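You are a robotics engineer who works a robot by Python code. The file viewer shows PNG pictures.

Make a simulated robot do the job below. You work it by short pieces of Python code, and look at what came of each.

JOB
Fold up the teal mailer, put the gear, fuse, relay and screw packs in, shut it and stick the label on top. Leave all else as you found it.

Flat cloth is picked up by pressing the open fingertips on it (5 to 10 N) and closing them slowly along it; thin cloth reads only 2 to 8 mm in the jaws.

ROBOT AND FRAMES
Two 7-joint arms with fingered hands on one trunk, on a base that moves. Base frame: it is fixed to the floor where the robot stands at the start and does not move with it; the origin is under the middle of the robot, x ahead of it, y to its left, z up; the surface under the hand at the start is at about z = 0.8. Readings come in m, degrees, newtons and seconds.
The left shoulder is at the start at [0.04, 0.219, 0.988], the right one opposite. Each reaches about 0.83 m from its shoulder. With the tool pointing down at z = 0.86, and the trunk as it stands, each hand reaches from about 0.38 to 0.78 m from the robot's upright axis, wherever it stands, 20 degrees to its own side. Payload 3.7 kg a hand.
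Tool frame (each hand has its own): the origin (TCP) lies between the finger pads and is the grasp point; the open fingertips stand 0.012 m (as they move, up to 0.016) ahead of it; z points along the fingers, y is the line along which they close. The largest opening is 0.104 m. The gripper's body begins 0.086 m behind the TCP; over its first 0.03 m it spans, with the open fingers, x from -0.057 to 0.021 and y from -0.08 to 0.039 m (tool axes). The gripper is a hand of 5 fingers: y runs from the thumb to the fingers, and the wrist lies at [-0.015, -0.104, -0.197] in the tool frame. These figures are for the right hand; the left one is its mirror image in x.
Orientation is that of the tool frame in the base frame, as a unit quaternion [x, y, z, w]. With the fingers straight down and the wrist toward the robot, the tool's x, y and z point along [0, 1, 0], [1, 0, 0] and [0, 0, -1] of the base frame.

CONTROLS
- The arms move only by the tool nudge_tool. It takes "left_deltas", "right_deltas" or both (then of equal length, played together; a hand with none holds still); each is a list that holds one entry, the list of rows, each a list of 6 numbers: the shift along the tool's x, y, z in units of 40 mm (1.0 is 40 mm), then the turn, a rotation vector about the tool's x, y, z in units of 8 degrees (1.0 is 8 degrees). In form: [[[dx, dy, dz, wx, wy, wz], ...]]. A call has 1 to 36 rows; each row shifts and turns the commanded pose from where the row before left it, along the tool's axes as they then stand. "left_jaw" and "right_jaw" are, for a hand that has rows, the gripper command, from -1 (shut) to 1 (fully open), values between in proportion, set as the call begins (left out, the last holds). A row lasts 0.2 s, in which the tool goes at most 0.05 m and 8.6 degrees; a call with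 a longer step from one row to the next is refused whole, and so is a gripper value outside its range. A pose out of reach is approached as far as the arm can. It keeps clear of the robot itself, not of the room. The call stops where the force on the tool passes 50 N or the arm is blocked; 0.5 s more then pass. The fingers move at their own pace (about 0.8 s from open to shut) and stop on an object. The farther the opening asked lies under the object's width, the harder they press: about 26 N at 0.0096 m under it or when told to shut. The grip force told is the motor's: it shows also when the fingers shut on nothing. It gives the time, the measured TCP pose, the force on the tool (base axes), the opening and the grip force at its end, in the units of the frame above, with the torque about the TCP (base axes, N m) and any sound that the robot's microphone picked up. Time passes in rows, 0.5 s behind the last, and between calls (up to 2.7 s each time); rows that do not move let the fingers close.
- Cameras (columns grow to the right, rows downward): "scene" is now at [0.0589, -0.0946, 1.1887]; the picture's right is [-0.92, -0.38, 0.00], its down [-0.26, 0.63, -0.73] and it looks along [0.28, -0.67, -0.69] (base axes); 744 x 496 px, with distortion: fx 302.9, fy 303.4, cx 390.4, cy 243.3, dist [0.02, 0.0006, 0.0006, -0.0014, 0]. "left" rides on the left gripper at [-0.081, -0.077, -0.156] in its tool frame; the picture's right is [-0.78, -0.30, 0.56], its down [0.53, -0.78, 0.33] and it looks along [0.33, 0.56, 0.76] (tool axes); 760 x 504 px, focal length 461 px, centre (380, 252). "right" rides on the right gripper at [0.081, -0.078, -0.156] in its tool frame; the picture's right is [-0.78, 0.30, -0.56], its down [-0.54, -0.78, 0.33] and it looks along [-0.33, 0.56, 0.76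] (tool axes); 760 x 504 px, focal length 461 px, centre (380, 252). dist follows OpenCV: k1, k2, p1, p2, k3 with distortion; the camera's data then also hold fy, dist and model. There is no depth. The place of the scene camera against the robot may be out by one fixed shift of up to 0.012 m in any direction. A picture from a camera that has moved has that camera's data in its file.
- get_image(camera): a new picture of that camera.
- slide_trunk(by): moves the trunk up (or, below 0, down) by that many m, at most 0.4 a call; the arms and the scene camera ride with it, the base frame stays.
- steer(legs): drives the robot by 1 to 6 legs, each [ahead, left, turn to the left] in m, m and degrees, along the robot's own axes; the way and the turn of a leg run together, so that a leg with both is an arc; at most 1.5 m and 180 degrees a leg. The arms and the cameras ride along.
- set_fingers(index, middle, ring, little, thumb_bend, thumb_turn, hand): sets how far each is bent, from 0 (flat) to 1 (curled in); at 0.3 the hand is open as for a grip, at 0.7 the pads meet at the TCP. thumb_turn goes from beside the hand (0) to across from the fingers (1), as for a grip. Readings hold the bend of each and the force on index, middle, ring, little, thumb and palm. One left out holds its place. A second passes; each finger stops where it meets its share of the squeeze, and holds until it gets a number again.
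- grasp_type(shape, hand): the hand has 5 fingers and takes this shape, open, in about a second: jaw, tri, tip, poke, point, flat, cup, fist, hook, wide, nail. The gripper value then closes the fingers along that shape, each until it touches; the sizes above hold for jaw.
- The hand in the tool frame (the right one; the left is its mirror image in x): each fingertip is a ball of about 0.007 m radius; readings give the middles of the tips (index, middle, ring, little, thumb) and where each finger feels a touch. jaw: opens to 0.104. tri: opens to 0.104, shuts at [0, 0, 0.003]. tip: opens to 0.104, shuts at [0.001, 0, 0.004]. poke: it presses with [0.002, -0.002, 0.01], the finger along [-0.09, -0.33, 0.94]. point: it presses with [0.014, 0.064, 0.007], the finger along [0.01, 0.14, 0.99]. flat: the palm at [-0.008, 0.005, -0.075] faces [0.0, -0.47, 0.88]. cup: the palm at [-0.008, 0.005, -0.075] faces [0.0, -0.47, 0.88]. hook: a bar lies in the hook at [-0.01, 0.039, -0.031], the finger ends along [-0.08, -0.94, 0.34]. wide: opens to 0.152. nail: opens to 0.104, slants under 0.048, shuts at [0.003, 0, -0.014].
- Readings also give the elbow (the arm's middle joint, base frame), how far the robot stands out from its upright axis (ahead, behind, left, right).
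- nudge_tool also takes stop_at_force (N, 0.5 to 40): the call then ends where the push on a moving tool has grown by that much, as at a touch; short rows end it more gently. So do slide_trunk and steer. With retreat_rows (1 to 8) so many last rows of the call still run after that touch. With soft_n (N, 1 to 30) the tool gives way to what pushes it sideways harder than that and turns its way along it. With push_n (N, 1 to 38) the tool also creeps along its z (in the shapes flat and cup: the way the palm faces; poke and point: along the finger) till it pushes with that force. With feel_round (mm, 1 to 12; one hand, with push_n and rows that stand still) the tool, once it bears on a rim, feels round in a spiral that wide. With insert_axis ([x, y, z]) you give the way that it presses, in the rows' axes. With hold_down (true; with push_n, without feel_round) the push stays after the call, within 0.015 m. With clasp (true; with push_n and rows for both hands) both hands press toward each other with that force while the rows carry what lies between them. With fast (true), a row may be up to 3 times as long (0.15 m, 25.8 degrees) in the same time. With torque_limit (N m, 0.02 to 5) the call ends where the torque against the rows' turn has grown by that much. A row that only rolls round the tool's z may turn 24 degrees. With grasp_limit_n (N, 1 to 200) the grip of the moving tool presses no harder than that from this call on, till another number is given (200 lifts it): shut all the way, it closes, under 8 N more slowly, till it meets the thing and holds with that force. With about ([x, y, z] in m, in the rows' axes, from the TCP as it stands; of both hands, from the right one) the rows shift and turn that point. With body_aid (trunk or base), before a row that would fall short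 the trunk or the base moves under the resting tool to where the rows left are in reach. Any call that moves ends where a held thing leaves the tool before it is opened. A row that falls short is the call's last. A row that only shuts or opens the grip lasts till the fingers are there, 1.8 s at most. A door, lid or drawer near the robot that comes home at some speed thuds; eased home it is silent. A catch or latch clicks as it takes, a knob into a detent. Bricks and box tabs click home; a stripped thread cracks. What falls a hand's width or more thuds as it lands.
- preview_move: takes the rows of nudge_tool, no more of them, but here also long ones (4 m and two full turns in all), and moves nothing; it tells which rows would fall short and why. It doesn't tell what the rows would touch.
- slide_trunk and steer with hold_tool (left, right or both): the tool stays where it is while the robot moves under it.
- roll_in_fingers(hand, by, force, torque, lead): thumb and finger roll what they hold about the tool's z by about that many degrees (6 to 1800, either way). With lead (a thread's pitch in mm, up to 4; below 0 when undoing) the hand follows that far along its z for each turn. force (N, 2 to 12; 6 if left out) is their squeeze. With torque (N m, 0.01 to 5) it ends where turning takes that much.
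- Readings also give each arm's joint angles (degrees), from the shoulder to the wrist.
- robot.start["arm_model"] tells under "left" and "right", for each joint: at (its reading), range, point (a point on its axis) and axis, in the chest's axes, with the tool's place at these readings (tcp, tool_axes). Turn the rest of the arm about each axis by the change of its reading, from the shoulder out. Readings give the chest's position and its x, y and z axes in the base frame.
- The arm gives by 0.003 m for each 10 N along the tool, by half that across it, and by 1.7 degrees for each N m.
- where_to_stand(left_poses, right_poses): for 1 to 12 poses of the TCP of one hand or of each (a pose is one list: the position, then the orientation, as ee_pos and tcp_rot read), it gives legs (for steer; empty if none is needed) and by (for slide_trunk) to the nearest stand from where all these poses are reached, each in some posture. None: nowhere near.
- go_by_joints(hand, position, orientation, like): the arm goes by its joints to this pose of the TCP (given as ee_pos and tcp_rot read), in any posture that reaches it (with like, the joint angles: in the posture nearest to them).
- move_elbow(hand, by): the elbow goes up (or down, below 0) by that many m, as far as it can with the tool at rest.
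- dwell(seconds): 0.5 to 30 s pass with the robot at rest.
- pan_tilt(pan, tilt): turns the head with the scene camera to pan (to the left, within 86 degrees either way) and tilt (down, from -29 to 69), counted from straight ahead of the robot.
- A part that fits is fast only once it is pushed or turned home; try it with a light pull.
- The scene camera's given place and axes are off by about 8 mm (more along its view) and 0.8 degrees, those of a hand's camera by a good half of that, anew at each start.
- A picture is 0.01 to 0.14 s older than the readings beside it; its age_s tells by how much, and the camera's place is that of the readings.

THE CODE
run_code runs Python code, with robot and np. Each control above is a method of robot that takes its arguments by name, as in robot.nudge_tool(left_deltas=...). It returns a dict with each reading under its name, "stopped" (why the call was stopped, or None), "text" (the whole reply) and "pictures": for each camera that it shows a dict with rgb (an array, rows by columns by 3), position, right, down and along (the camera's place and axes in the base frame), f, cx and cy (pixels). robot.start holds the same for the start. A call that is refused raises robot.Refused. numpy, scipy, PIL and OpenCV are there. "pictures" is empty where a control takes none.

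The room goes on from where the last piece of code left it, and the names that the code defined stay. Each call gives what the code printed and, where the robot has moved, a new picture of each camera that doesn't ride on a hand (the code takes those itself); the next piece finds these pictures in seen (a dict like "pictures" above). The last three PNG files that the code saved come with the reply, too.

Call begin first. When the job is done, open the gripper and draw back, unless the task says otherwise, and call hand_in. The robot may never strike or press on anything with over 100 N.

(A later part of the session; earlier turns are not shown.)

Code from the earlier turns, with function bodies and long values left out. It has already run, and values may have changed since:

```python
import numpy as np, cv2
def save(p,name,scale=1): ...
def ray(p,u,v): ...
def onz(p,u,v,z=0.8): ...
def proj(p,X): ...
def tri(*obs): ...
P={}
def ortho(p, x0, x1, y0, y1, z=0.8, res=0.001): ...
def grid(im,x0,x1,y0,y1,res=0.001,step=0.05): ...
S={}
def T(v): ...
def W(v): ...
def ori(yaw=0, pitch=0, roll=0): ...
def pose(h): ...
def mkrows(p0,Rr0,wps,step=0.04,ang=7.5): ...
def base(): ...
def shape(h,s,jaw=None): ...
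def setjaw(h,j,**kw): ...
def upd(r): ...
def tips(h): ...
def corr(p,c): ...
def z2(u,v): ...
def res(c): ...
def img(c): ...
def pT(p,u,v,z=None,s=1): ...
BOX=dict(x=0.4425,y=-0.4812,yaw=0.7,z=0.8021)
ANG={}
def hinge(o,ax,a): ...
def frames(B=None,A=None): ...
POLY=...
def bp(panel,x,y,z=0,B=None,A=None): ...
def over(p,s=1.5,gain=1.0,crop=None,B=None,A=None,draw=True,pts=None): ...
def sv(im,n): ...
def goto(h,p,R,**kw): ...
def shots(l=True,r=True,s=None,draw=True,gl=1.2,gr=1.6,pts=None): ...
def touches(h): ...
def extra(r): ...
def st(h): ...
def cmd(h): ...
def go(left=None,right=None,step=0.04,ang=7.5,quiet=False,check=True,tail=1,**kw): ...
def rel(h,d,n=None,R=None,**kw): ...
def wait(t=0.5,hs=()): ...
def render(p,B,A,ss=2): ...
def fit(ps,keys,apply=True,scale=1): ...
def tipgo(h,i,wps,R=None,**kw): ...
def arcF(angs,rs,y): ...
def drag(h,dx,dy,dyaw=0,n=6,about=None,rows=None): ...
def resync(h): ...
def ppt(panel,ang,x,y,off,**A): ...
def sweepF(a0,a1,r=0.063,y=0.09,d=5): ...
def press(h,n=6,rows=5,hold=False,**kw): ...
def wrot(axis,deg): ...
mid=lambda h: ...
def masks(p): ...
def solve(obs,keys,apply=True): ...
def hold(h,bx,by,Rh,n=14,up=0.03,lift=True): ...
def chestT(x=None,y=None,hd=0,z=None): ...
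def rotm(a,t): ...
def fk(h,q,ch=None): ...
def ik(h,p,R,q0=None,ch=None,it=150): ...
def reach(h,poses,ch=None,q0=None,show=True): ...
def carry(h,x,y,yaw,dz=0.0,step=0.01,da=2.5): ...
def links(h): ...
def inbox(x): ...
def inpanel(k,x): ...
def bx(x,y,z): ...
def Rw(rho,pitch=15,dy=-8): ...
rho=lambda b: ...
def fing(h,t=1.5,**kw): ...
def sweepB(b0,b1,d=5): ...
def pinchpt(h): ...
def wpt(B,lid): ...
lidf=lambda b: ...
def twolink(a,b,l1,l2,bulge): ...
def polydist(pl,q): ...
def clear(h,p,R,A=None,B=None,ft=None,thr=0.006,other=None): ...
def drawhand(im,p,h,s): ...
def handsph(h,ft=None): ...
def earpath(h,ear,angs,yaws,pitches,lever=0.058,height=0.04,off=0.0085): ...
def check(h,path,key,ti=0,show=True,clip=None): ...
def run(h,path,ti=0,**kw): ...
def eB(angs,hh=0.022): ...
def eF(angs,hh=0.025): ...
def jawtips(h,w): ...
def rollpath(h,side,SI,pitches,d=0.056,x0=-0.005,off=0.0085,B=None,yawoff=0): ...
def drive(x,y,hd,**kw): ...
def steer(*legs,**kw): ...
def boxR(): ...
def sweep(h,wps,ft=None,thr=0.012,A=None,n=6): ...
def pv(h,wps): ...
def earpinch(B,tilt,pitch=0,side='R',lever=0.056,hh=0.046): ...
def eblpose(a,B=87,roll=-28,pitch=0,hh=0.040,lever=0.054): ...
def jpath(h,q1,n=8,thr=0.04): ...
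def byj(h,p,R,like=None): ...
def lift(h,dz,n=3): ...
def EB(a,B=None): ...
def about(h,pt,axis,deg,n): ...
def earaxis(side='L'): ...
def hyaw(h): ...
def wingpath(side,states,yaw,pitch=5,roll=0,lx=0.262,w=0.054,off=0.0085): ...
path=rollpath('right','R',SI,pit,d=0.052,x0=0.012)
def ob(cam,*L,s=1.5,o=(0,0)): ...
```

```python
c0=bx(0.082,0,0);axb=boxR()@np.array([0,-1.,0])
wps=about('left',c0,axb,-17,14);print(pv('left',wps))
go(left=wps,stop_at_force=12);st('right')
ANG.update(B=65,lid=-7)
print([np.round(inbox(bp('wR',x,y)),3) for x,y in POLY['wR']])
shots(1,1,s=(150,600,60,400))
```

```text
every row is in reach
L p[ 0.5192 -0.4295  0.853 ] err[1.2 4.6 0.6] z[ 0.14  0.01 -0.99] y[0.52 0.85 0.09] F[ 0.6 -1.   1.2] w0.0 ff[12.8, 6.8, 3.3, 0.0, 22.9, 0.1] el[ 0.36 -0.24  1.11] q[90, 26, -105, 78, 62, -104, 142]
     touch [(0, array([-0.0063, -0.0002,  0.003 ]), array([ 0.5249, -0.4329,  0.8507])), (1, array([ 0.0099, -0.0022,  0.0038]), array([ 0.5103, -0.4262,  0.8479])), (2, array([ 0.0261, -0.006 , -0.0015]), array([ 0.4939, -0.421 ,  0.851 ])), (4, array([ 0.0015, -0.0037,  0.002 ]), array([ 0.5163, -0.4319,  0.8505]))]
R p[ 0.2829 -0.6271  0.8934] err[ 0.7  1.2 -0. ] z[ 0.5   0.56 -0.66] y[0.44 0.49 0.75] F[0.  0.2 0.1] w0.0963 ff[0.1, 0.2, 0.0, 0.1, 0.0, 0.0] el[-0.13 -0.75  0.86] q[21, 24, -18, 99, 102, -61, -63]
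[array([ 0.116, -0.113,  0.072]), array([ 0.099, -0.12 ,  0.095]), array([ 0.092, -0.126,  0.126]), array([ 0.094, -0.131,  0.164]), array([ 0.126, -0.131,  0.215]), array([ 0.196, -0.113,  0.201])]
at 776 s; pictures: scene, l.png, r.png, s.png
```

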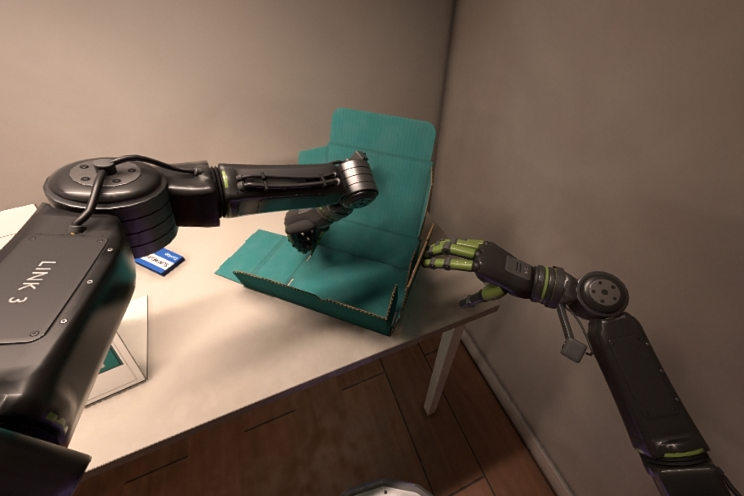

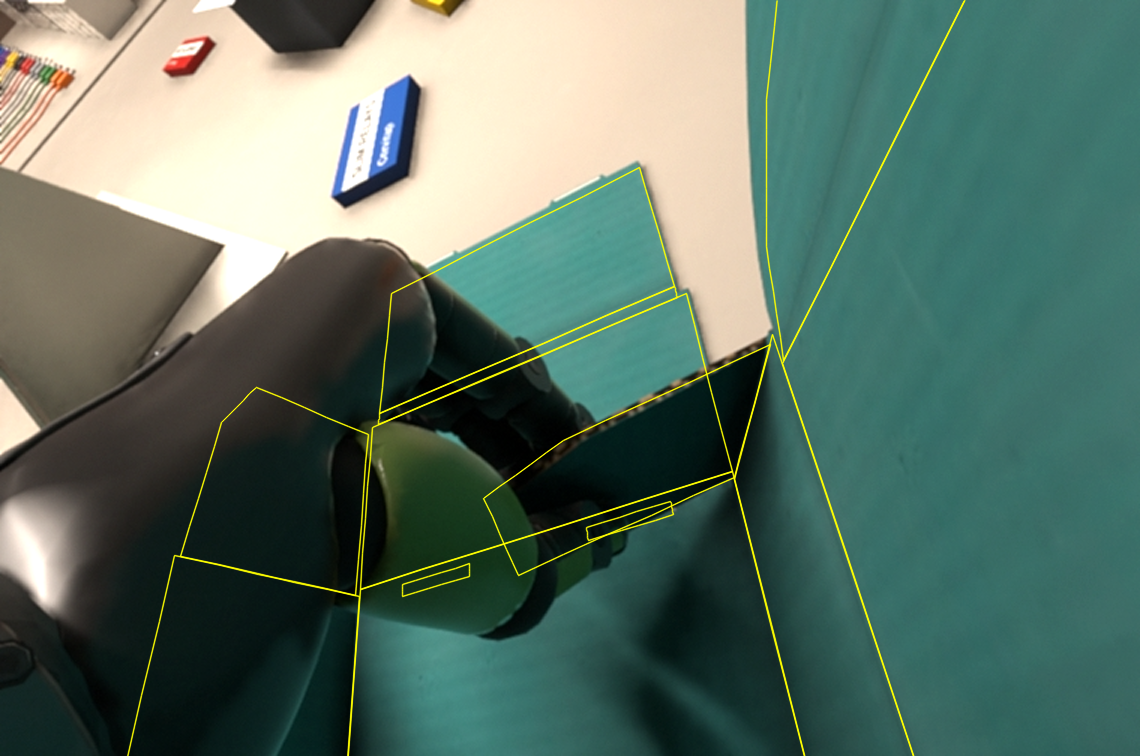

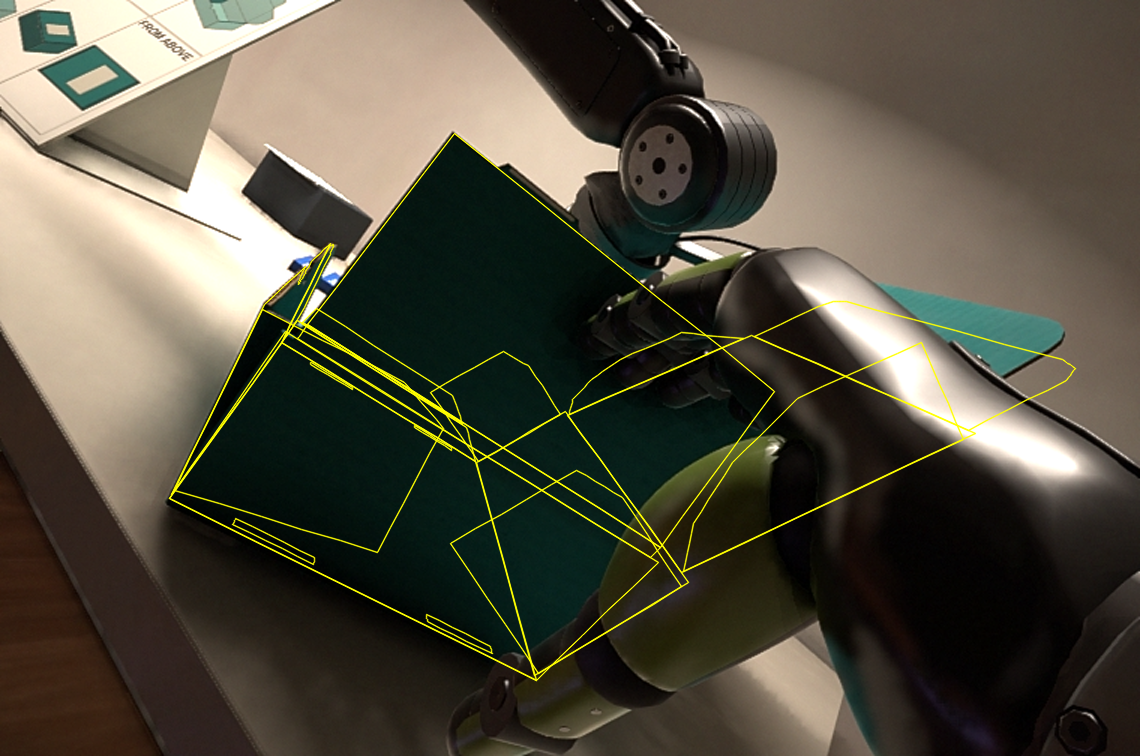

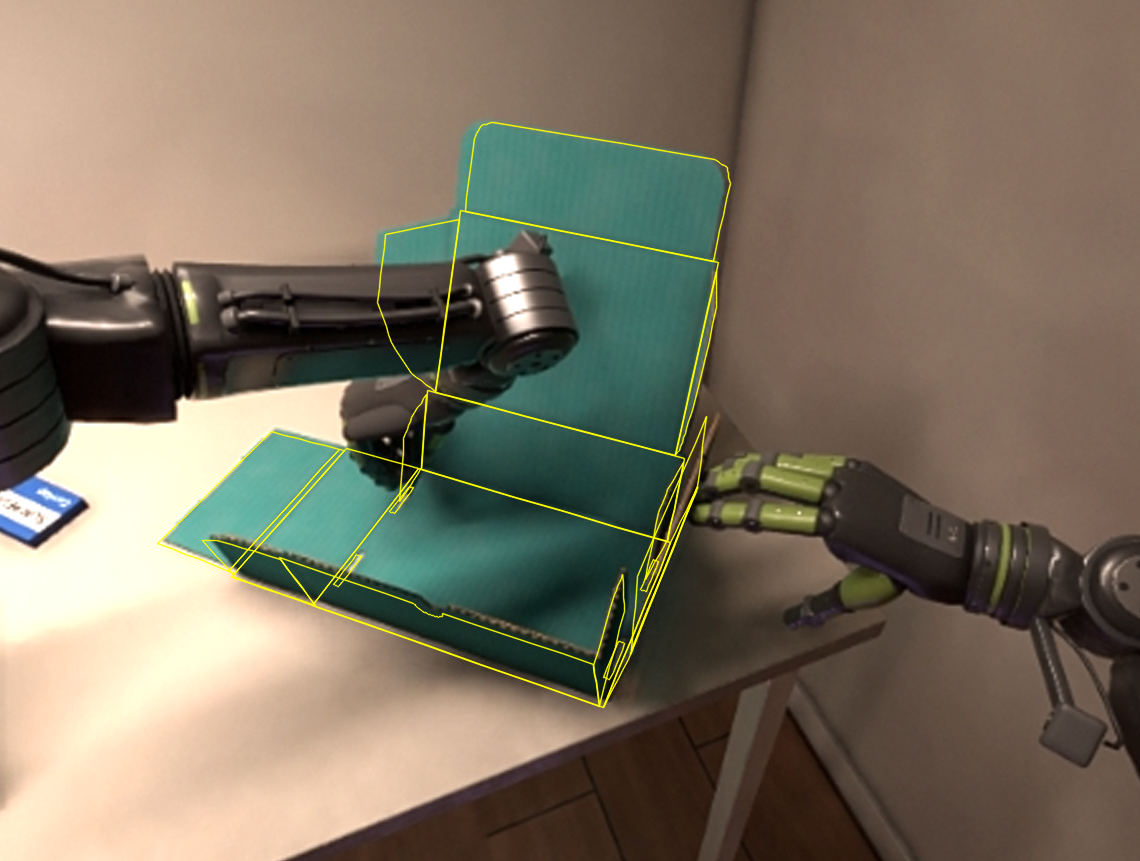

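```python
go(left=about('left',c0,axb,-2.5,3),quiet=True)
ANG.update(B=63,lid=-4)
tp=pose('right')[0]+pose('right')[1]@np.array(S['right_fingertips'][1]);print('tip in box',np.round(inbox(tp),3))
SI=[(79,14),(84,18),(89,22),(90,30),(90,40),(90,50)]
pit=[47,44,40,35,29,23]
path=rollpath('right','R',SI,pit,d=0.052,x0=0.008)
print([np.round(inbox(p),3) for p,R,a in path])
run('right',path,ti=1,stop_at_force=6);st('left')
ANG.update(SR=90,IR=46)
shots(1,1,s=(150,600,60,400))
```

```text
tip in box [ 0.018 -0.159  0.133]
[array([ 0.008, -0.146,  0.136]), array([ 0.008, -0.13 ,  0.137]), array([ 0.008, -0.115,  0.136]), array([ 0.008, -0.105,  0.134]), array([ 0.008, -0.096,  0.13 ]), array([ 0.008, -0.088,  0.124])]
R p[ 0.313  -0.5787  0.9085] err[-0.7 -1.   1.1] z[ 0.26  0.28 -0.92] y[0.62 0.68 0.38] F[-2.7 -0.9  2.4] w0.0963 ff[0.0, 2.7, 0.1, 0.0, 0.0, 0.0] el[-0.05 -0.77  0.91] q[42, 22, -36, 104, 75, -68, -28]
     touch [(1, array([-0.0077,  0.0628,  0.0104]), array([ 0.3603, -0.538 ,  0.9231]))]
     tip [ 0.359  -0.5443  0.9288]
L p[ 0.5231 -0.4318  0.8546] err[3.4 3.8 1. ] z[ 0.12  0.04 -0.99] y[0.52 0.85 0.09] F[ 1.7  1.9 -1.1] w0.0 ff[15.3, 7.6, 0.9, 0.1, 22.1, 0.1] el[ 0.36 -0.25  1.12] q[90, 25, -105, 75, 63, -104, 139]
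     touch [(0, array([-0.0063,  0.0011,  0.0043]), array([ 0.5295, -0.434 ,  0.8509])), (1, array([ 0.0115, -0.0023,  0.0048]), array([ 0.5127, -0.4276,  0.8487])), (2, array([ 0.0269, -0.0054, -0.0027]), array([ 0.4972, -0.4224,  0.8547])), (4, array([ 0.001 , -0.0041,  0.0027]), array([ 0.5204, -0.4347,  0.8515]))]
at 786 s; pictures: scene, l.png, r.png, s.png
```

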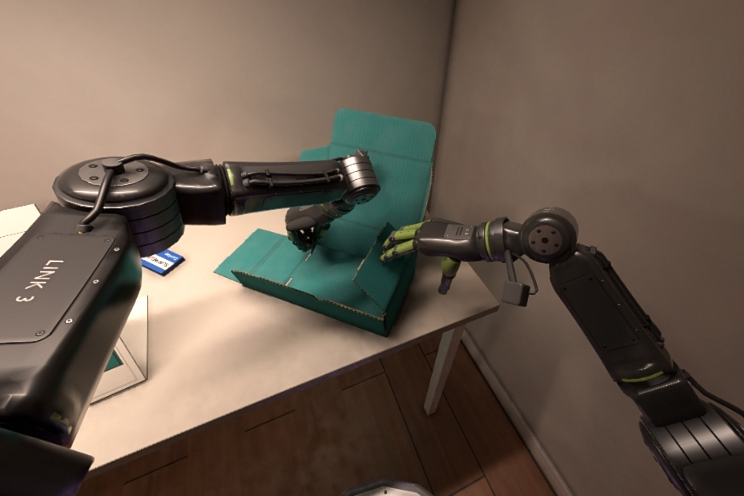

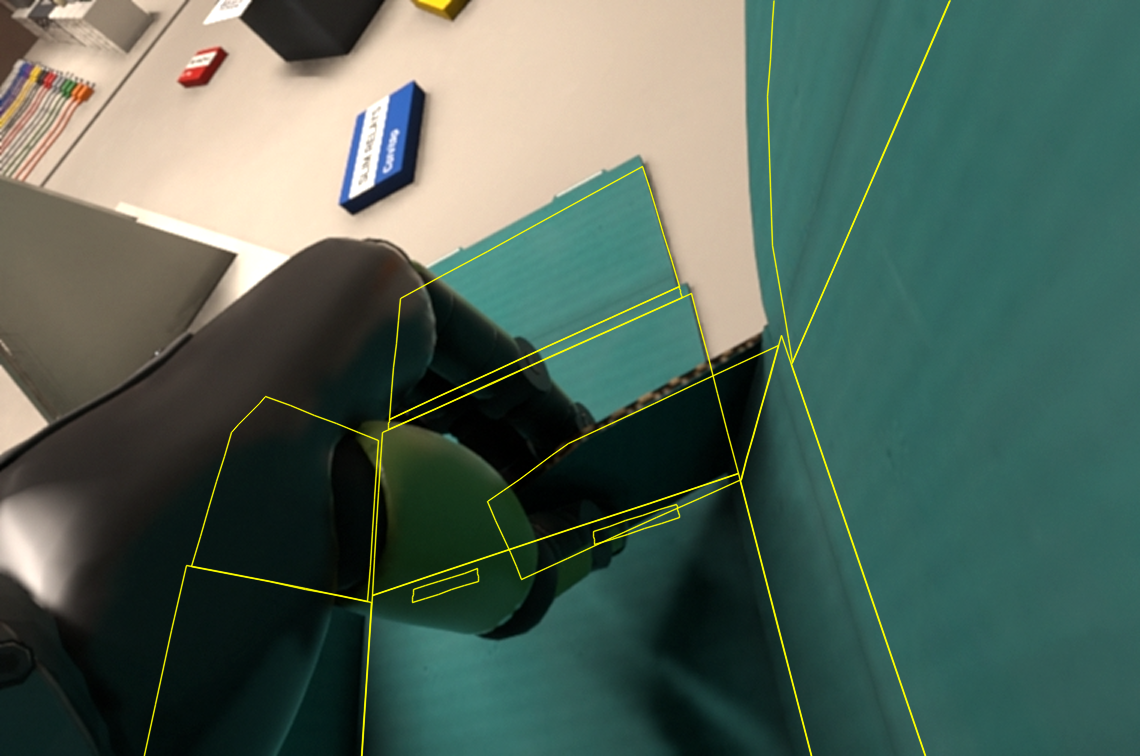

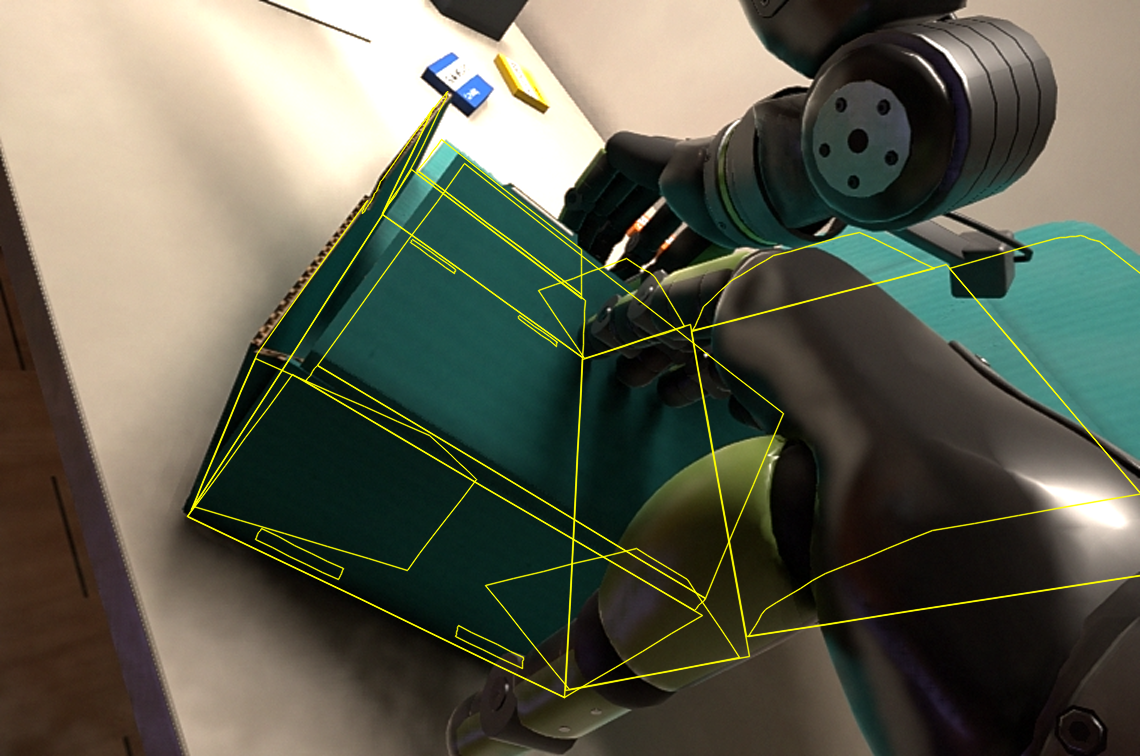

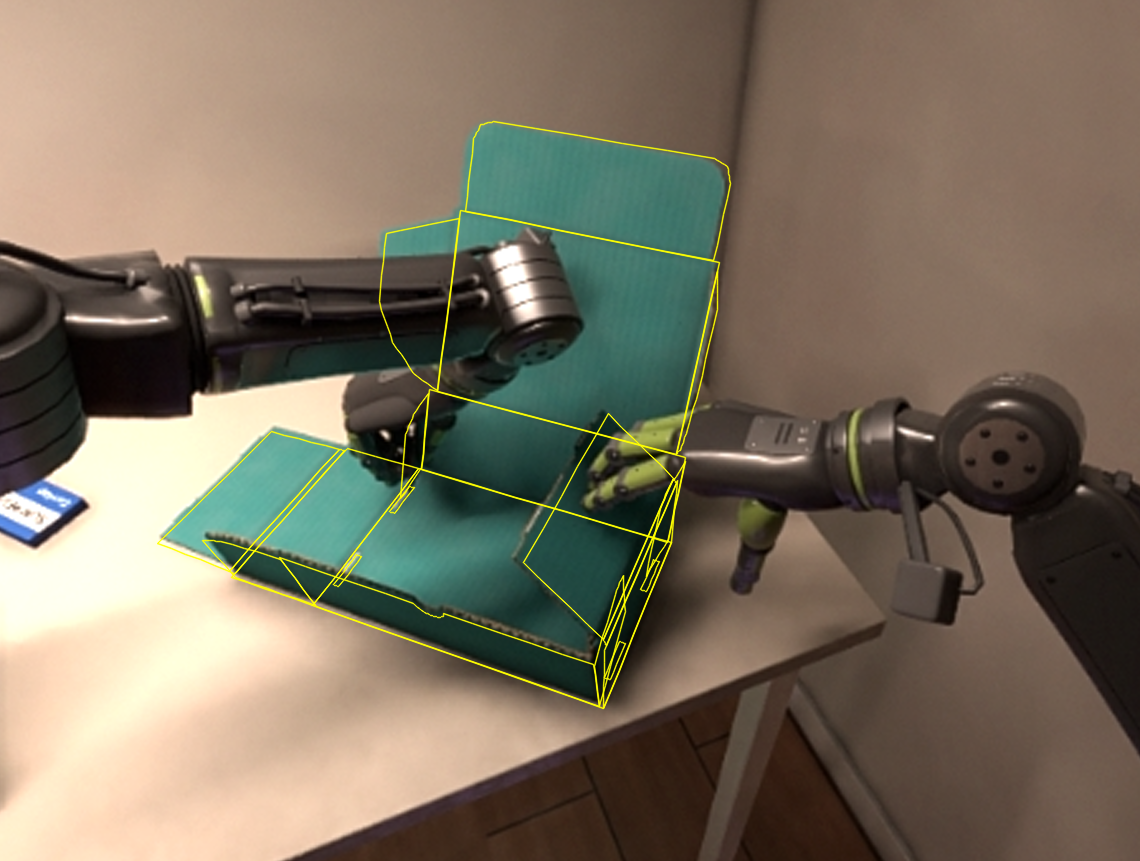

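```python
BOX.update(x=0.4135,y=-0.4715)
path=rollpath('right','R',[(91,56),(91,62),(91,68)],[20,17,14],d=0.052,x0=0.007)
run('right',path,ti=1,stop_at_force=6)
ANG.update(SR=91,IR=66)
P['r']=img('right');sv(over(P['r'],gain=1.6),'r0.png')
path=rollpath('right','R',[(90,55),(86,45),(80,38),(74,32)],[15,17,19,21],d=0.052,x0=0.007)
run('right',path,ti=1);st('left')
ANG.update(SR=80,IR=45)
shots(0,1,s=(150,600,60,400))
```

```text
R p[ 0.3226 -0.5694  0.9038] err[ 1.  -1.1  2.8] z[ 0.16  0.18 -0.97] y[0.65 0.72 0.24] F[-1.6 -0.8  2.7] w0.0957 ff[0.0, 4.0, 0.0, 0.1, 0.1, 0.0] el[-0.01 -0.77  0.93] q[48, 18, -42, 100, 70, -74, -22]
     touch [(1, array([-0.0101,  0.0597,  0.0118]), array([ 0.3708, -0.5311,  0.9068]))]
     tip [ 0.3691 -0.5342  0.9143]
R p[ 0.2796 -0.615   0.9202] err[-0.2  0.1  1.2] z[ 0.24  0.26 -0.94] y[0.63 0.7  0.35] F[-0.8  0.1  0.2] w0.0967 ff[0.0, 0.3, 0.0, 0.0, 0.1, 0.0] el[-0.07 -0.8   0.92] q[41, 28, -33, 108, 80, -72, -28]
     tip [ 0.3253 -0.5804  0.9373]
L p[ 0.5224 -0.4307  0.8544] err[2.7 4.9 0.8] z[ 0.11  0.04 -0.99] y[0.52 0.85 0.09] F[-1.1  0.8  0.4] w0.0 ff[13.2, 7.6, 2.5, 0.1, 23.3, 0.0] el[ 0.36 -0.25  1.12] q[90, 25, -105, 75, 63, -104, 139]
     touch [(0, array([-0.0059,  0.0003,  0.0027]), array([ 0.5279, -0.4334,  0.8522])), (1, array([ 0.0105, -0.002 ,  0.0038]), array([ 0.5129, -0.4267,  0.8496])), (2, array([ 0.0261, -0.004 , -0.0011]), array([ 0.4981, -0.4204,  0.8531])), (4, array([ 0.0022, -0.0041,  0.0025]), array([ 0.5187, -0.4329,  0.8514]))]
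at 795 s; pictures: scene, r0.png, r.png, s.png
```

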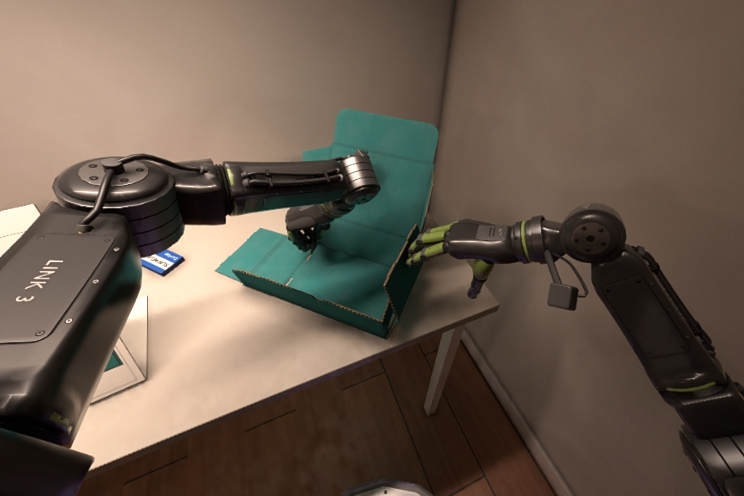

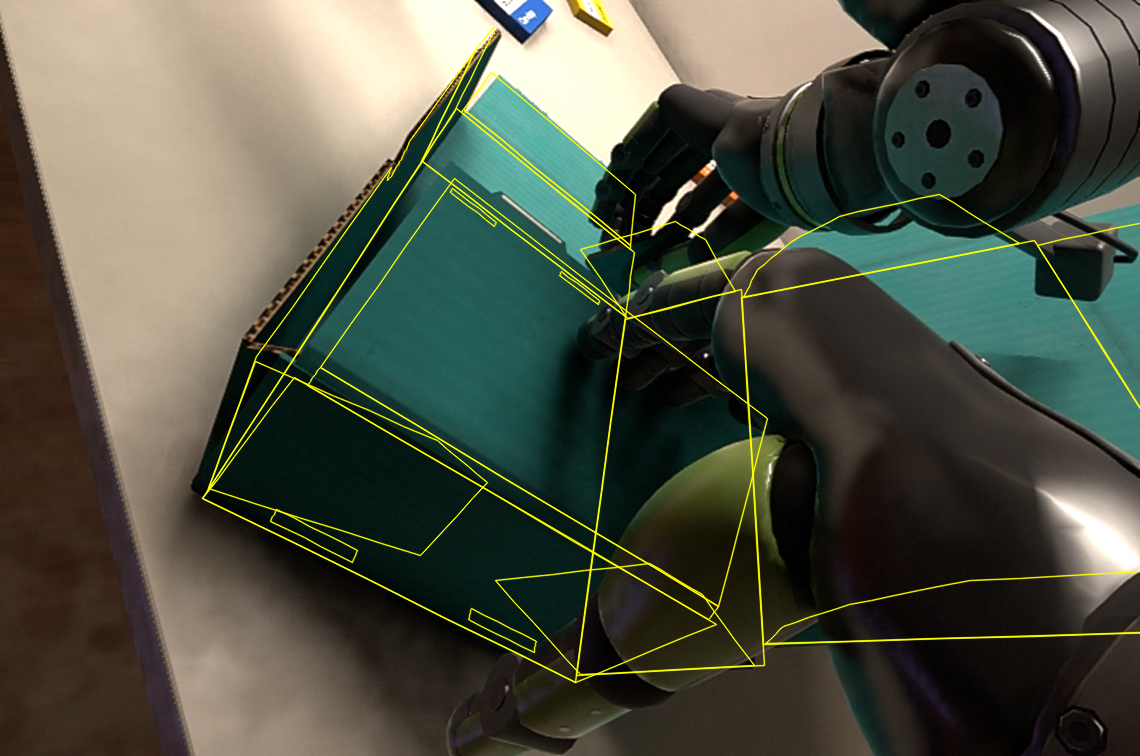

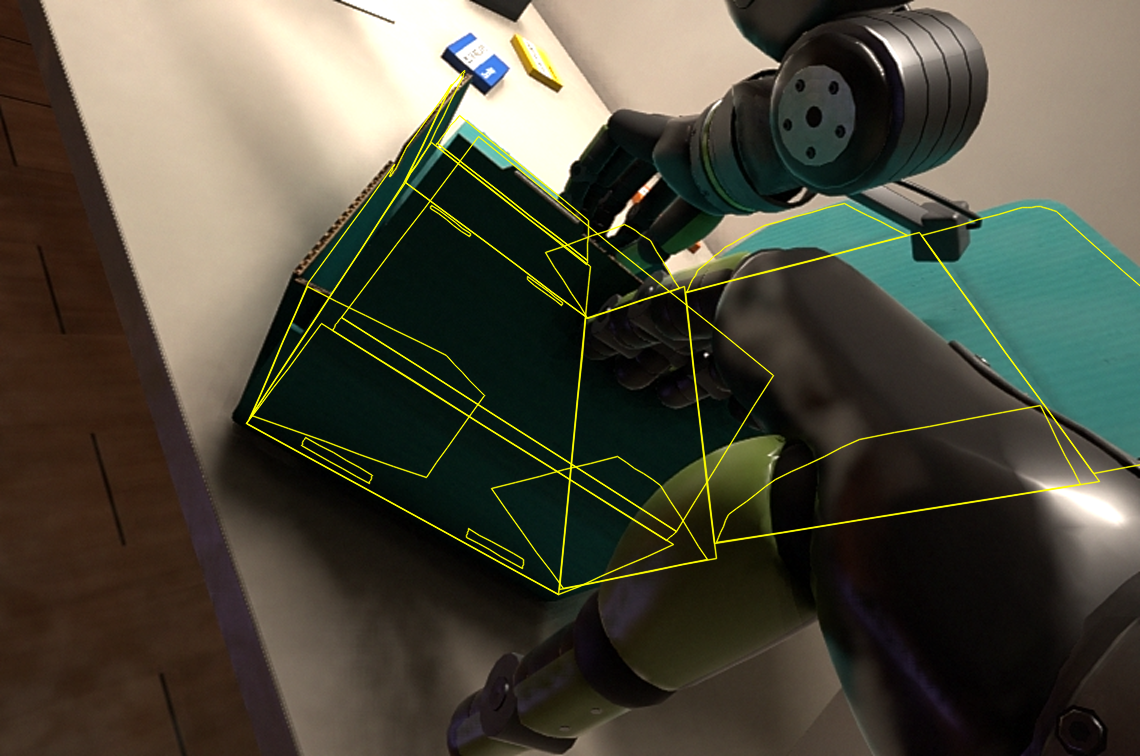

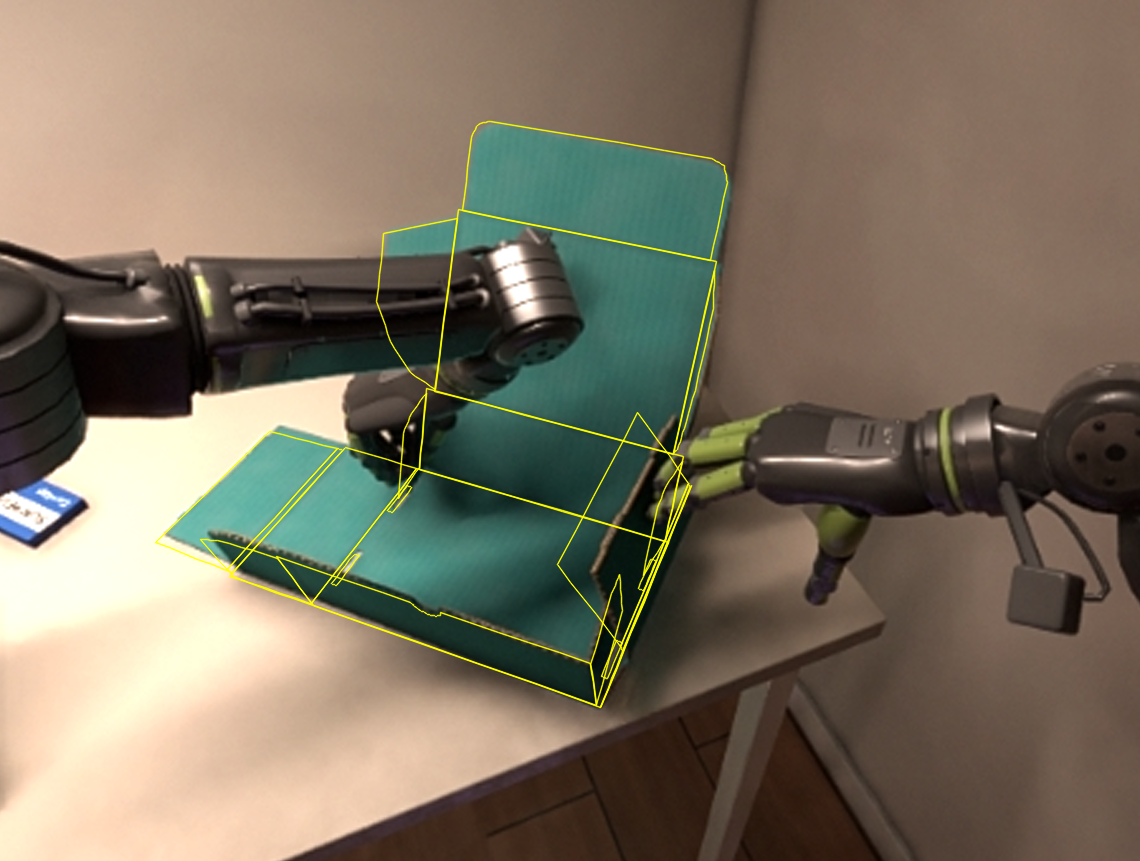

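```python
solve(ob('r',(235,419,'base',-0.082,-0.125),(296,277,'F',-0.159,-0.122),(441,128,'IR',-0.075,-0.286),(293,328,'SR',-0.082,-0.204),(555,598,'base',0.082,-0.125),(470,74,'eFL',-0.142,0.199)),['x','y','yaw','F','SR','IR'])
ft6=jawtips('right',0.07)
pL,RL=pose('left')
for (s,i,b),pt in zip([(90,60,63),(90,65,72),(90,74,79),(90,84,86),(90,100,87),(90,125,87),(90,150,87),(90,172,87)],[18,15,10,4,0,-2,-4,-6]):
    (p,R,A),=rollpath('right','R',[(s,i)],[pt],d=0.052,x0=-0.034)
    ft=ft6 if i<130 else jawtips('right',0.045)
    lw=about('left',c0,axb,b-63,1)[-1]
    A.update(B=b,lid=-3,wR=76)
    E=np.array([bp('IR',0.078-0.003*t,-(0.21+0.076*t),0,A=dict(ANG,**A)) for t in np.linspace(0,1,15)]);M=frames(None,dict(ANG,**A))['wR']
    dw=polydist(POLY['wR'],(E-M[:3,3])@M[:3,:3]).min()
    print((s,i,b),'panel-wing %.4f'%dw,{k:v for k,v in clear('right',p-R@ft[1],R,A,ft=ft,other=lw[:2],thr=0.008).items() if not k.endswith('/IR')})
```

```text
{'x': 0.4081, 'y': -0.4704, 'yaw': -42.9, 'F': 84.3, 'SR': 75.5, 'IR': 53.6} res [-4.2 -2.   1.1 -0.5  7.6  6.2 -1.5 -1.8 -5.7 -1.5 -3.7  1.7]
(90, 60, 63) panel-wing 0.0242 {}
(90, 65, 72) panel-wing 0.0123 {}
(90, 74, 79) panel-wing 0.0060 {}
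(90, 84, 86) panel-wing 0.0010 {'OTHER:f1/wrist': 6}
(90, 100, 87) panel-wing 0.0021 {'OTHER:f1/wrist': 6}
(90, 125, 87) panel-wing 0.0047 {}
(90, 150, 87) panel-wing 0.0050 {}
(90, 172, 87) panel-wing 0.0056 {'f2/eFR': 5, 'f0/eFR': 7, 'f3/eFR': 7, 'f1/eFR': 5}
at 795 s; pictures: none, as the robot has not moved
```

```python
ANG.update(SR=74,IR=32)
solve(ob('r',(235,419,'base',-0.082,-0.125),(296,277,'F',-0.159,-0.122),(293,328,'SR',-0.082,-0.204),(555,598,'base',0.082,-0.125),(470,74,'eFL',-0.142,0.199)),['x','y','yaw','F','SR'])
ST=[(90,60,63),(90,65,72),(90,74,79),(90,84,85),(90,100,86),(90,125,86),(90,150,86),(90,172,86)]
for (s,i,b),pt in zip(ST,[20,19,18,16,13,6,-2,-6]):
    (p,R,A),=rollpath('right','R',[(s,i)],[pt],d=0.050,x0=-0.034)
    ft=ft6 if i<130 else jawtips('right',0.045)
    lw=about('left',c0,axb,b-63,1)[-1]
    A.update(B=b,lid=-3,wR=76)
    print((s,i,b),{k:v for k,v in clear('right',p-R@ft[1],R,A,ft=ft,other=lw[:2],thr=0.008).items() if not k.endswith('/IR')})
path=rollpath('right','R',[(68,26)],[23],d=0.05,x0=0.007)+rollpath('right','R',[(68,26)],[23],d=0.05,x0=-0.034)
tipgo('right',1,[(path[0][0],path[0][1],2),(path[1][0],path[1][1],3)])
setjaw('right',0.36);wait(0.5);print(S['right_fingertips'])
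shots(1,1,s=(150,600,60,400))
```

```text
{'x': 0.4102, 'y': -0.4722, 'yaw': -43.1, 'F': 82.5, 'SR': 74.8} res [-0.5 -0.7  0.7 -1.   1.8  1.3 -3.4  0.1 -2.4  2.8]
(90, 60, 63) {}
(90, 65, 72) {}
(90, 74, 79) {}
(90, 84, 85) {}
(90, 100, 86) {}
(90, 125, 86) {}
(90, 150, 86) {}
(90, 172, 86) {'f2/eFR': 5, 'f0/eFR': 7, 'f3/eFR': 8, 'f1/eFR': 5}
R p[ 0.2287 -0.5996  0.9126] err[-1.  -0.4  0.2] z[ 0.27  0.28 -0.92] y[0.64 0.67 0.38] F[0.3 0.  1. ] w0.0967 ff[0.0, 0.0, 0.1, 0.1, 0.0, 0.1] el[-0.12 -0.81  0.91] q[32, 34, -30, 121, 78, -68, -23]
     tip [ 0.2749 -0.5667  0.9316]
[[0.0068, 0.0419, 0.0029], [-0.0109, 0.0424, 0.0034], [-0.0267, 0.0426, -0.0001], [-0.043, 0.0452, -0.0128], [-0.0001, -0.0438, 0.0034]]
at 801 s; pictures: scene, l.png, r.png, s.png
```

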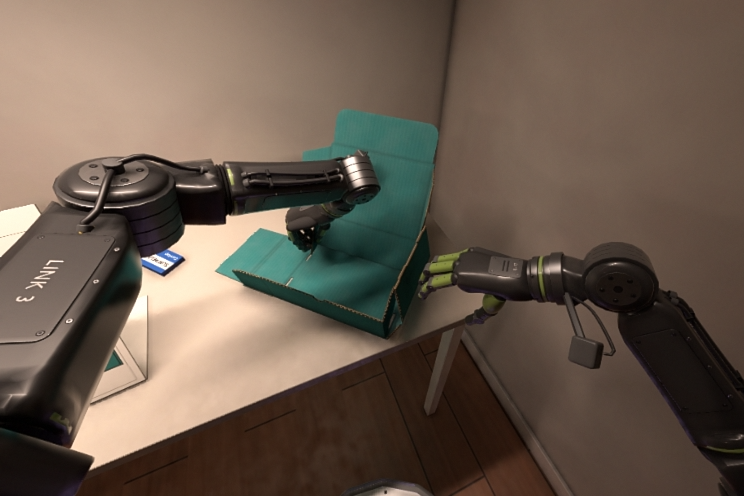

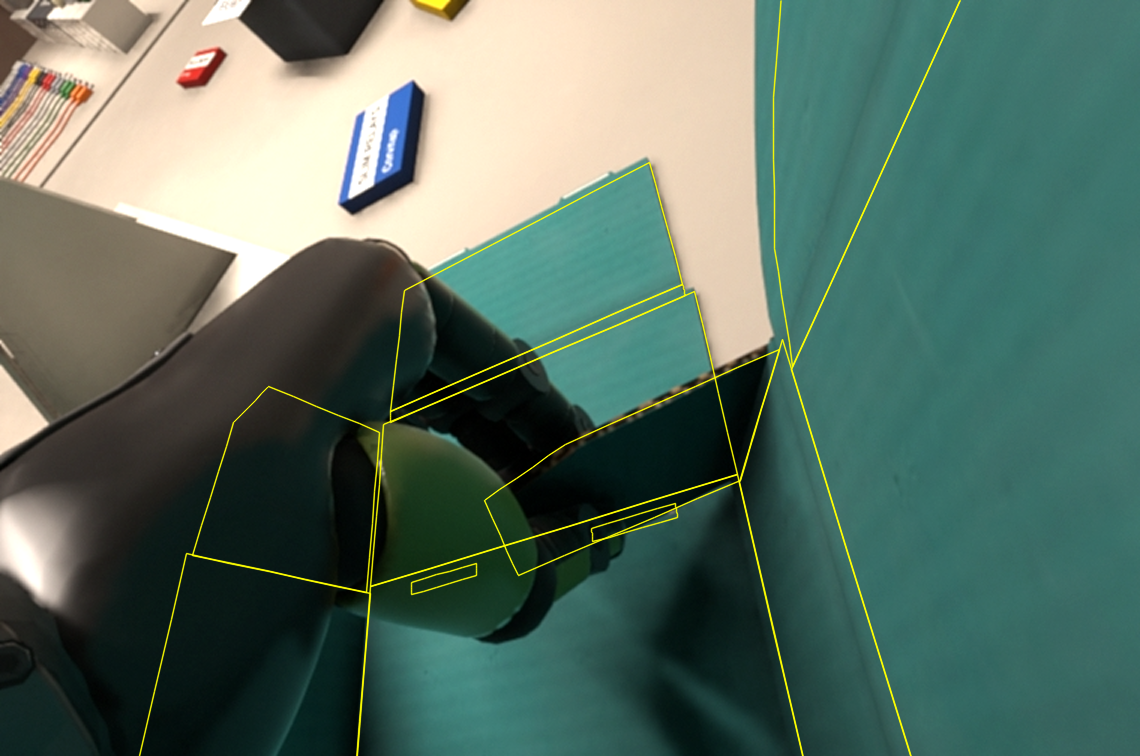

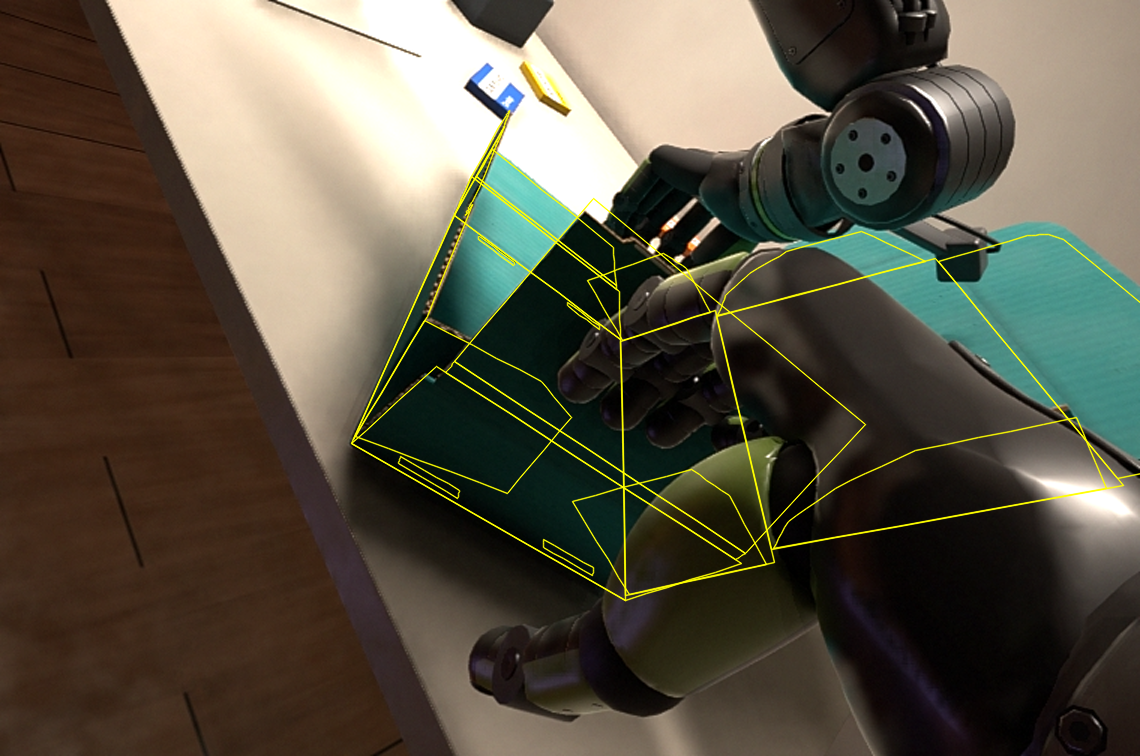

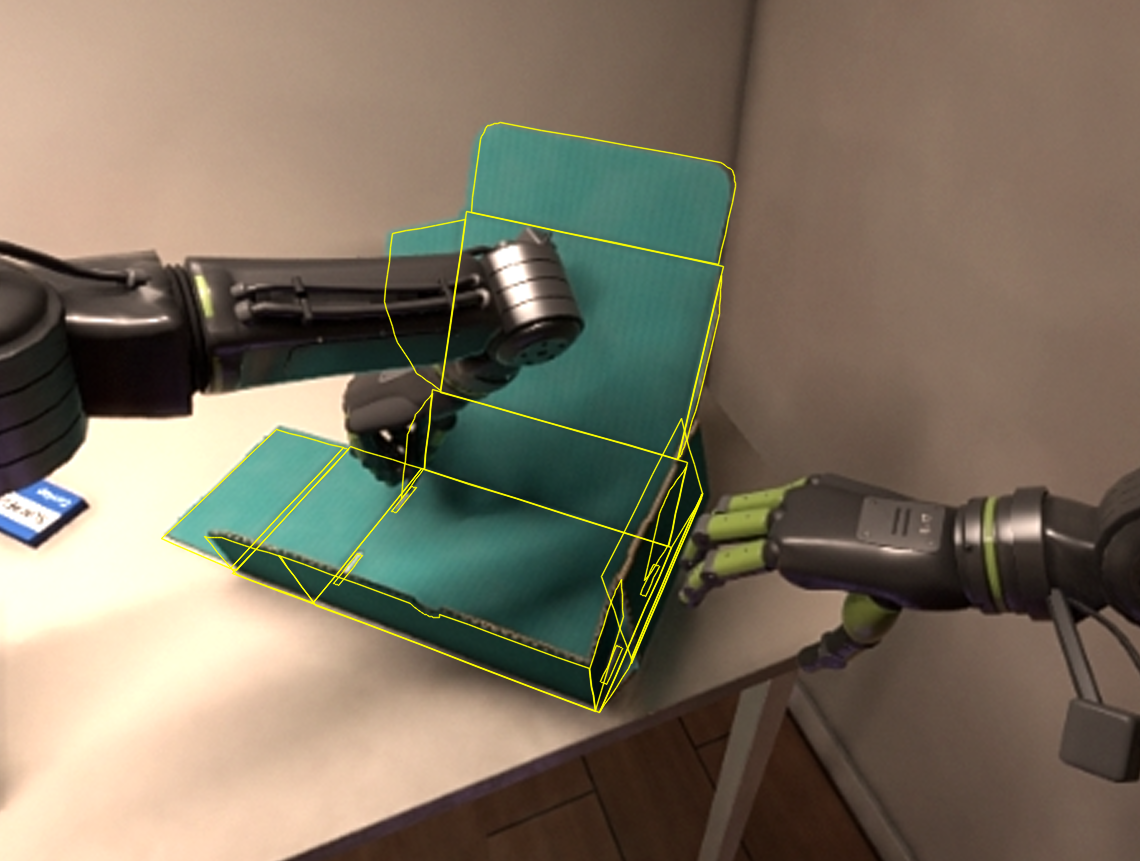

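```python
def rollto(SI,pit,h='right',side='R',d=0.050,x0=-0.034,n=1,**kw):
    path=rollpath(h,side,SI,pit,d=d,x0=x0)
    r=tipgo(h,1,[(p,R,n) for p,R,a in path],**kw)
    ANG['S'+side],ANG['I'+side]=SI[-1];return r
def wall(deg,n=None,**kw):
    c0=bx(0.082,0,0);axb=boxR()@np.array([0,-1.,0])
    r=go(left=about('left',c0,axb,deg,n or max(2,int(abs(deg)/1.3))),**kw);ANG['B']+=deg;return r
rollto([(66,22),(66,24)],[30,37],n=2)
rollto([(73,28),(80,32),(87,36),(90,44),(90,53),(90,62)],[37,35,32,28,24,20],stop_at_force=7)
wall(9,stop_at_force=10)
rollto([(90,68),(90,74)],[19,18],stop_at_force=7)
wall(7,stop_at_force=10);st('right')
shots(1,1,s=(150,600,60,400))
```

```text
R p[ 0.2381 -0.5888  0.9093] err[-0.7  0.7  2. ] z[ 0.41  0.43 -0.8 ] y[0.55 0.58 0.6 ] F[-0.1 -0.5  0.8] w0.0723 ff[0.0, 0.0, 0.0, 0.0, 0.1, 0.0] el[-0.15 -0.78  0.87] q[22, 32, -25, 118, 86, -57, -37]
     tip [ 0.2709 -0.57    0.9318]
R p[ 0.2949 -0.5328  0.9081] err[ 1.4 -1.7  2.2] z[ 0.23  0.24 -0.94] y[0.64 0.69 0.33] F[-0.5 -0.3  2.1] w0.0731 ff[2.3, 0.1, 0.1, 0.0, 0.0, 0.0] el[-0.04 -0.77  0.9 ] q[42, 19, -41, 111, 66, -70, -16]
     touch [(0, array([0.0099, 0.0473, 0.0122]), array([ 0.321 , -0.4906,  0.9124]))]
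     tip [ 0.331  -0.5103  0.919 ]
L p[ 0.5163 -0.427   0.8498] err[2.2 3.3 1. ] z[ 0.22 -0.06 -0.97] y[0.51 0.86 0.06] F[-0.6  0.8  1.6] w0.0 ff[13.8, 6.8, 1.6, 0.0, 20.8, 0.1] el[ 0.36 -0.22  1.11] q[90, 30, -106, 86, 59, -102, 150]
     touch [(0, array([-0.0061, -0.0002,  0.0031]), array([ 0.5219, -0.4305,  0.8481])), (1, array([ 0.0086, -0.0017,  0.0046]), array([ 0.5092, -0.4244,  0.8433])), (2, array([ 0.0261, -0.0056, -0.0019]), array([ 0.4912, -0.4185,  0.8456])), (4, array([ 0.002 , -0.0036,  0.0017]), array([ 0.5131, -0.4292,  0.8475]))]
R p[ 0.2981 -0.5276  0.9029] err[ 1.1 -0.5  4.6] z[ 0.21  0.23 -0.95] y[0.65 0.69 0.31] F[-1.9 -0.2  4.4] w0.0707 ff[0.0, 5.0, 0.1, 0.1, 0.0, 0.1] el[-0.03 -0.76  0.9 ] q[43, 18, -42, 110, 65, -71, -16]
     touch [(1, array([-0.0102,  0.0418,  0.0113]), array([ 0.3351, -0.503 ,  0.9052]))]
     tip [ 0.3337 -0.5059  0.9135]
L p[ 0.5115 -0.4212  0.8445] err[1.4 5.4 0.3] z[ 0.31 -0.15 -0.94] y[0.5  0.87 0.03] F[0.6 0.6 3.1] w0.0 ff[13.6, 6.6, 1.7, 0.0, 21.0, 0.1] el[ 0.36 -0.2   1.11] q[89, 34, -106, 93, 54, -100, 158]
     touch [(0, array([-0.005 ,  0.    ,  0.0026]), array([ 0.5163, -0.424 ,  0.8438])), (1, array([ 0.0088, -0.001 ,  0.004 ]), array([ 0.5051, -0.4185,  0.8377])), (2, array([ 0.0266, -0.0042, -0.0025]), array([ 0.4871, -0.4118,  0.8376])), (4, array([ 0.0019, -0.0046,  0.002 ]), array([ 0.5083, -0.4246,  0.8418]))]
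R p[ 0.2968 -0.5275  0.9   ] err[-0.3 -0.4  1.7] z[ 0.21  0.22 -0.95] y[0.66 0.69 0.31] F[-0.6 -0.3  1.8] w0.0728 ff[1.1, 0.7, 0.0, 0.0, 0.1, 0.1] el[-0.03 -0.76  0.91] q[42, 18, -43, 110, 64, -71, -15]
     touch [(0, array([0.011 , 0.0457, 0.012 ]), array([ 0.3213, -0.4858,  0.9025])), (1, array([-0.0064,  0.0426,  0.0117]), array([ 0.3318, -0.5   ,  0.9019]))]
at 810 s; pictures: scene, l.png, r.png, s.png
```

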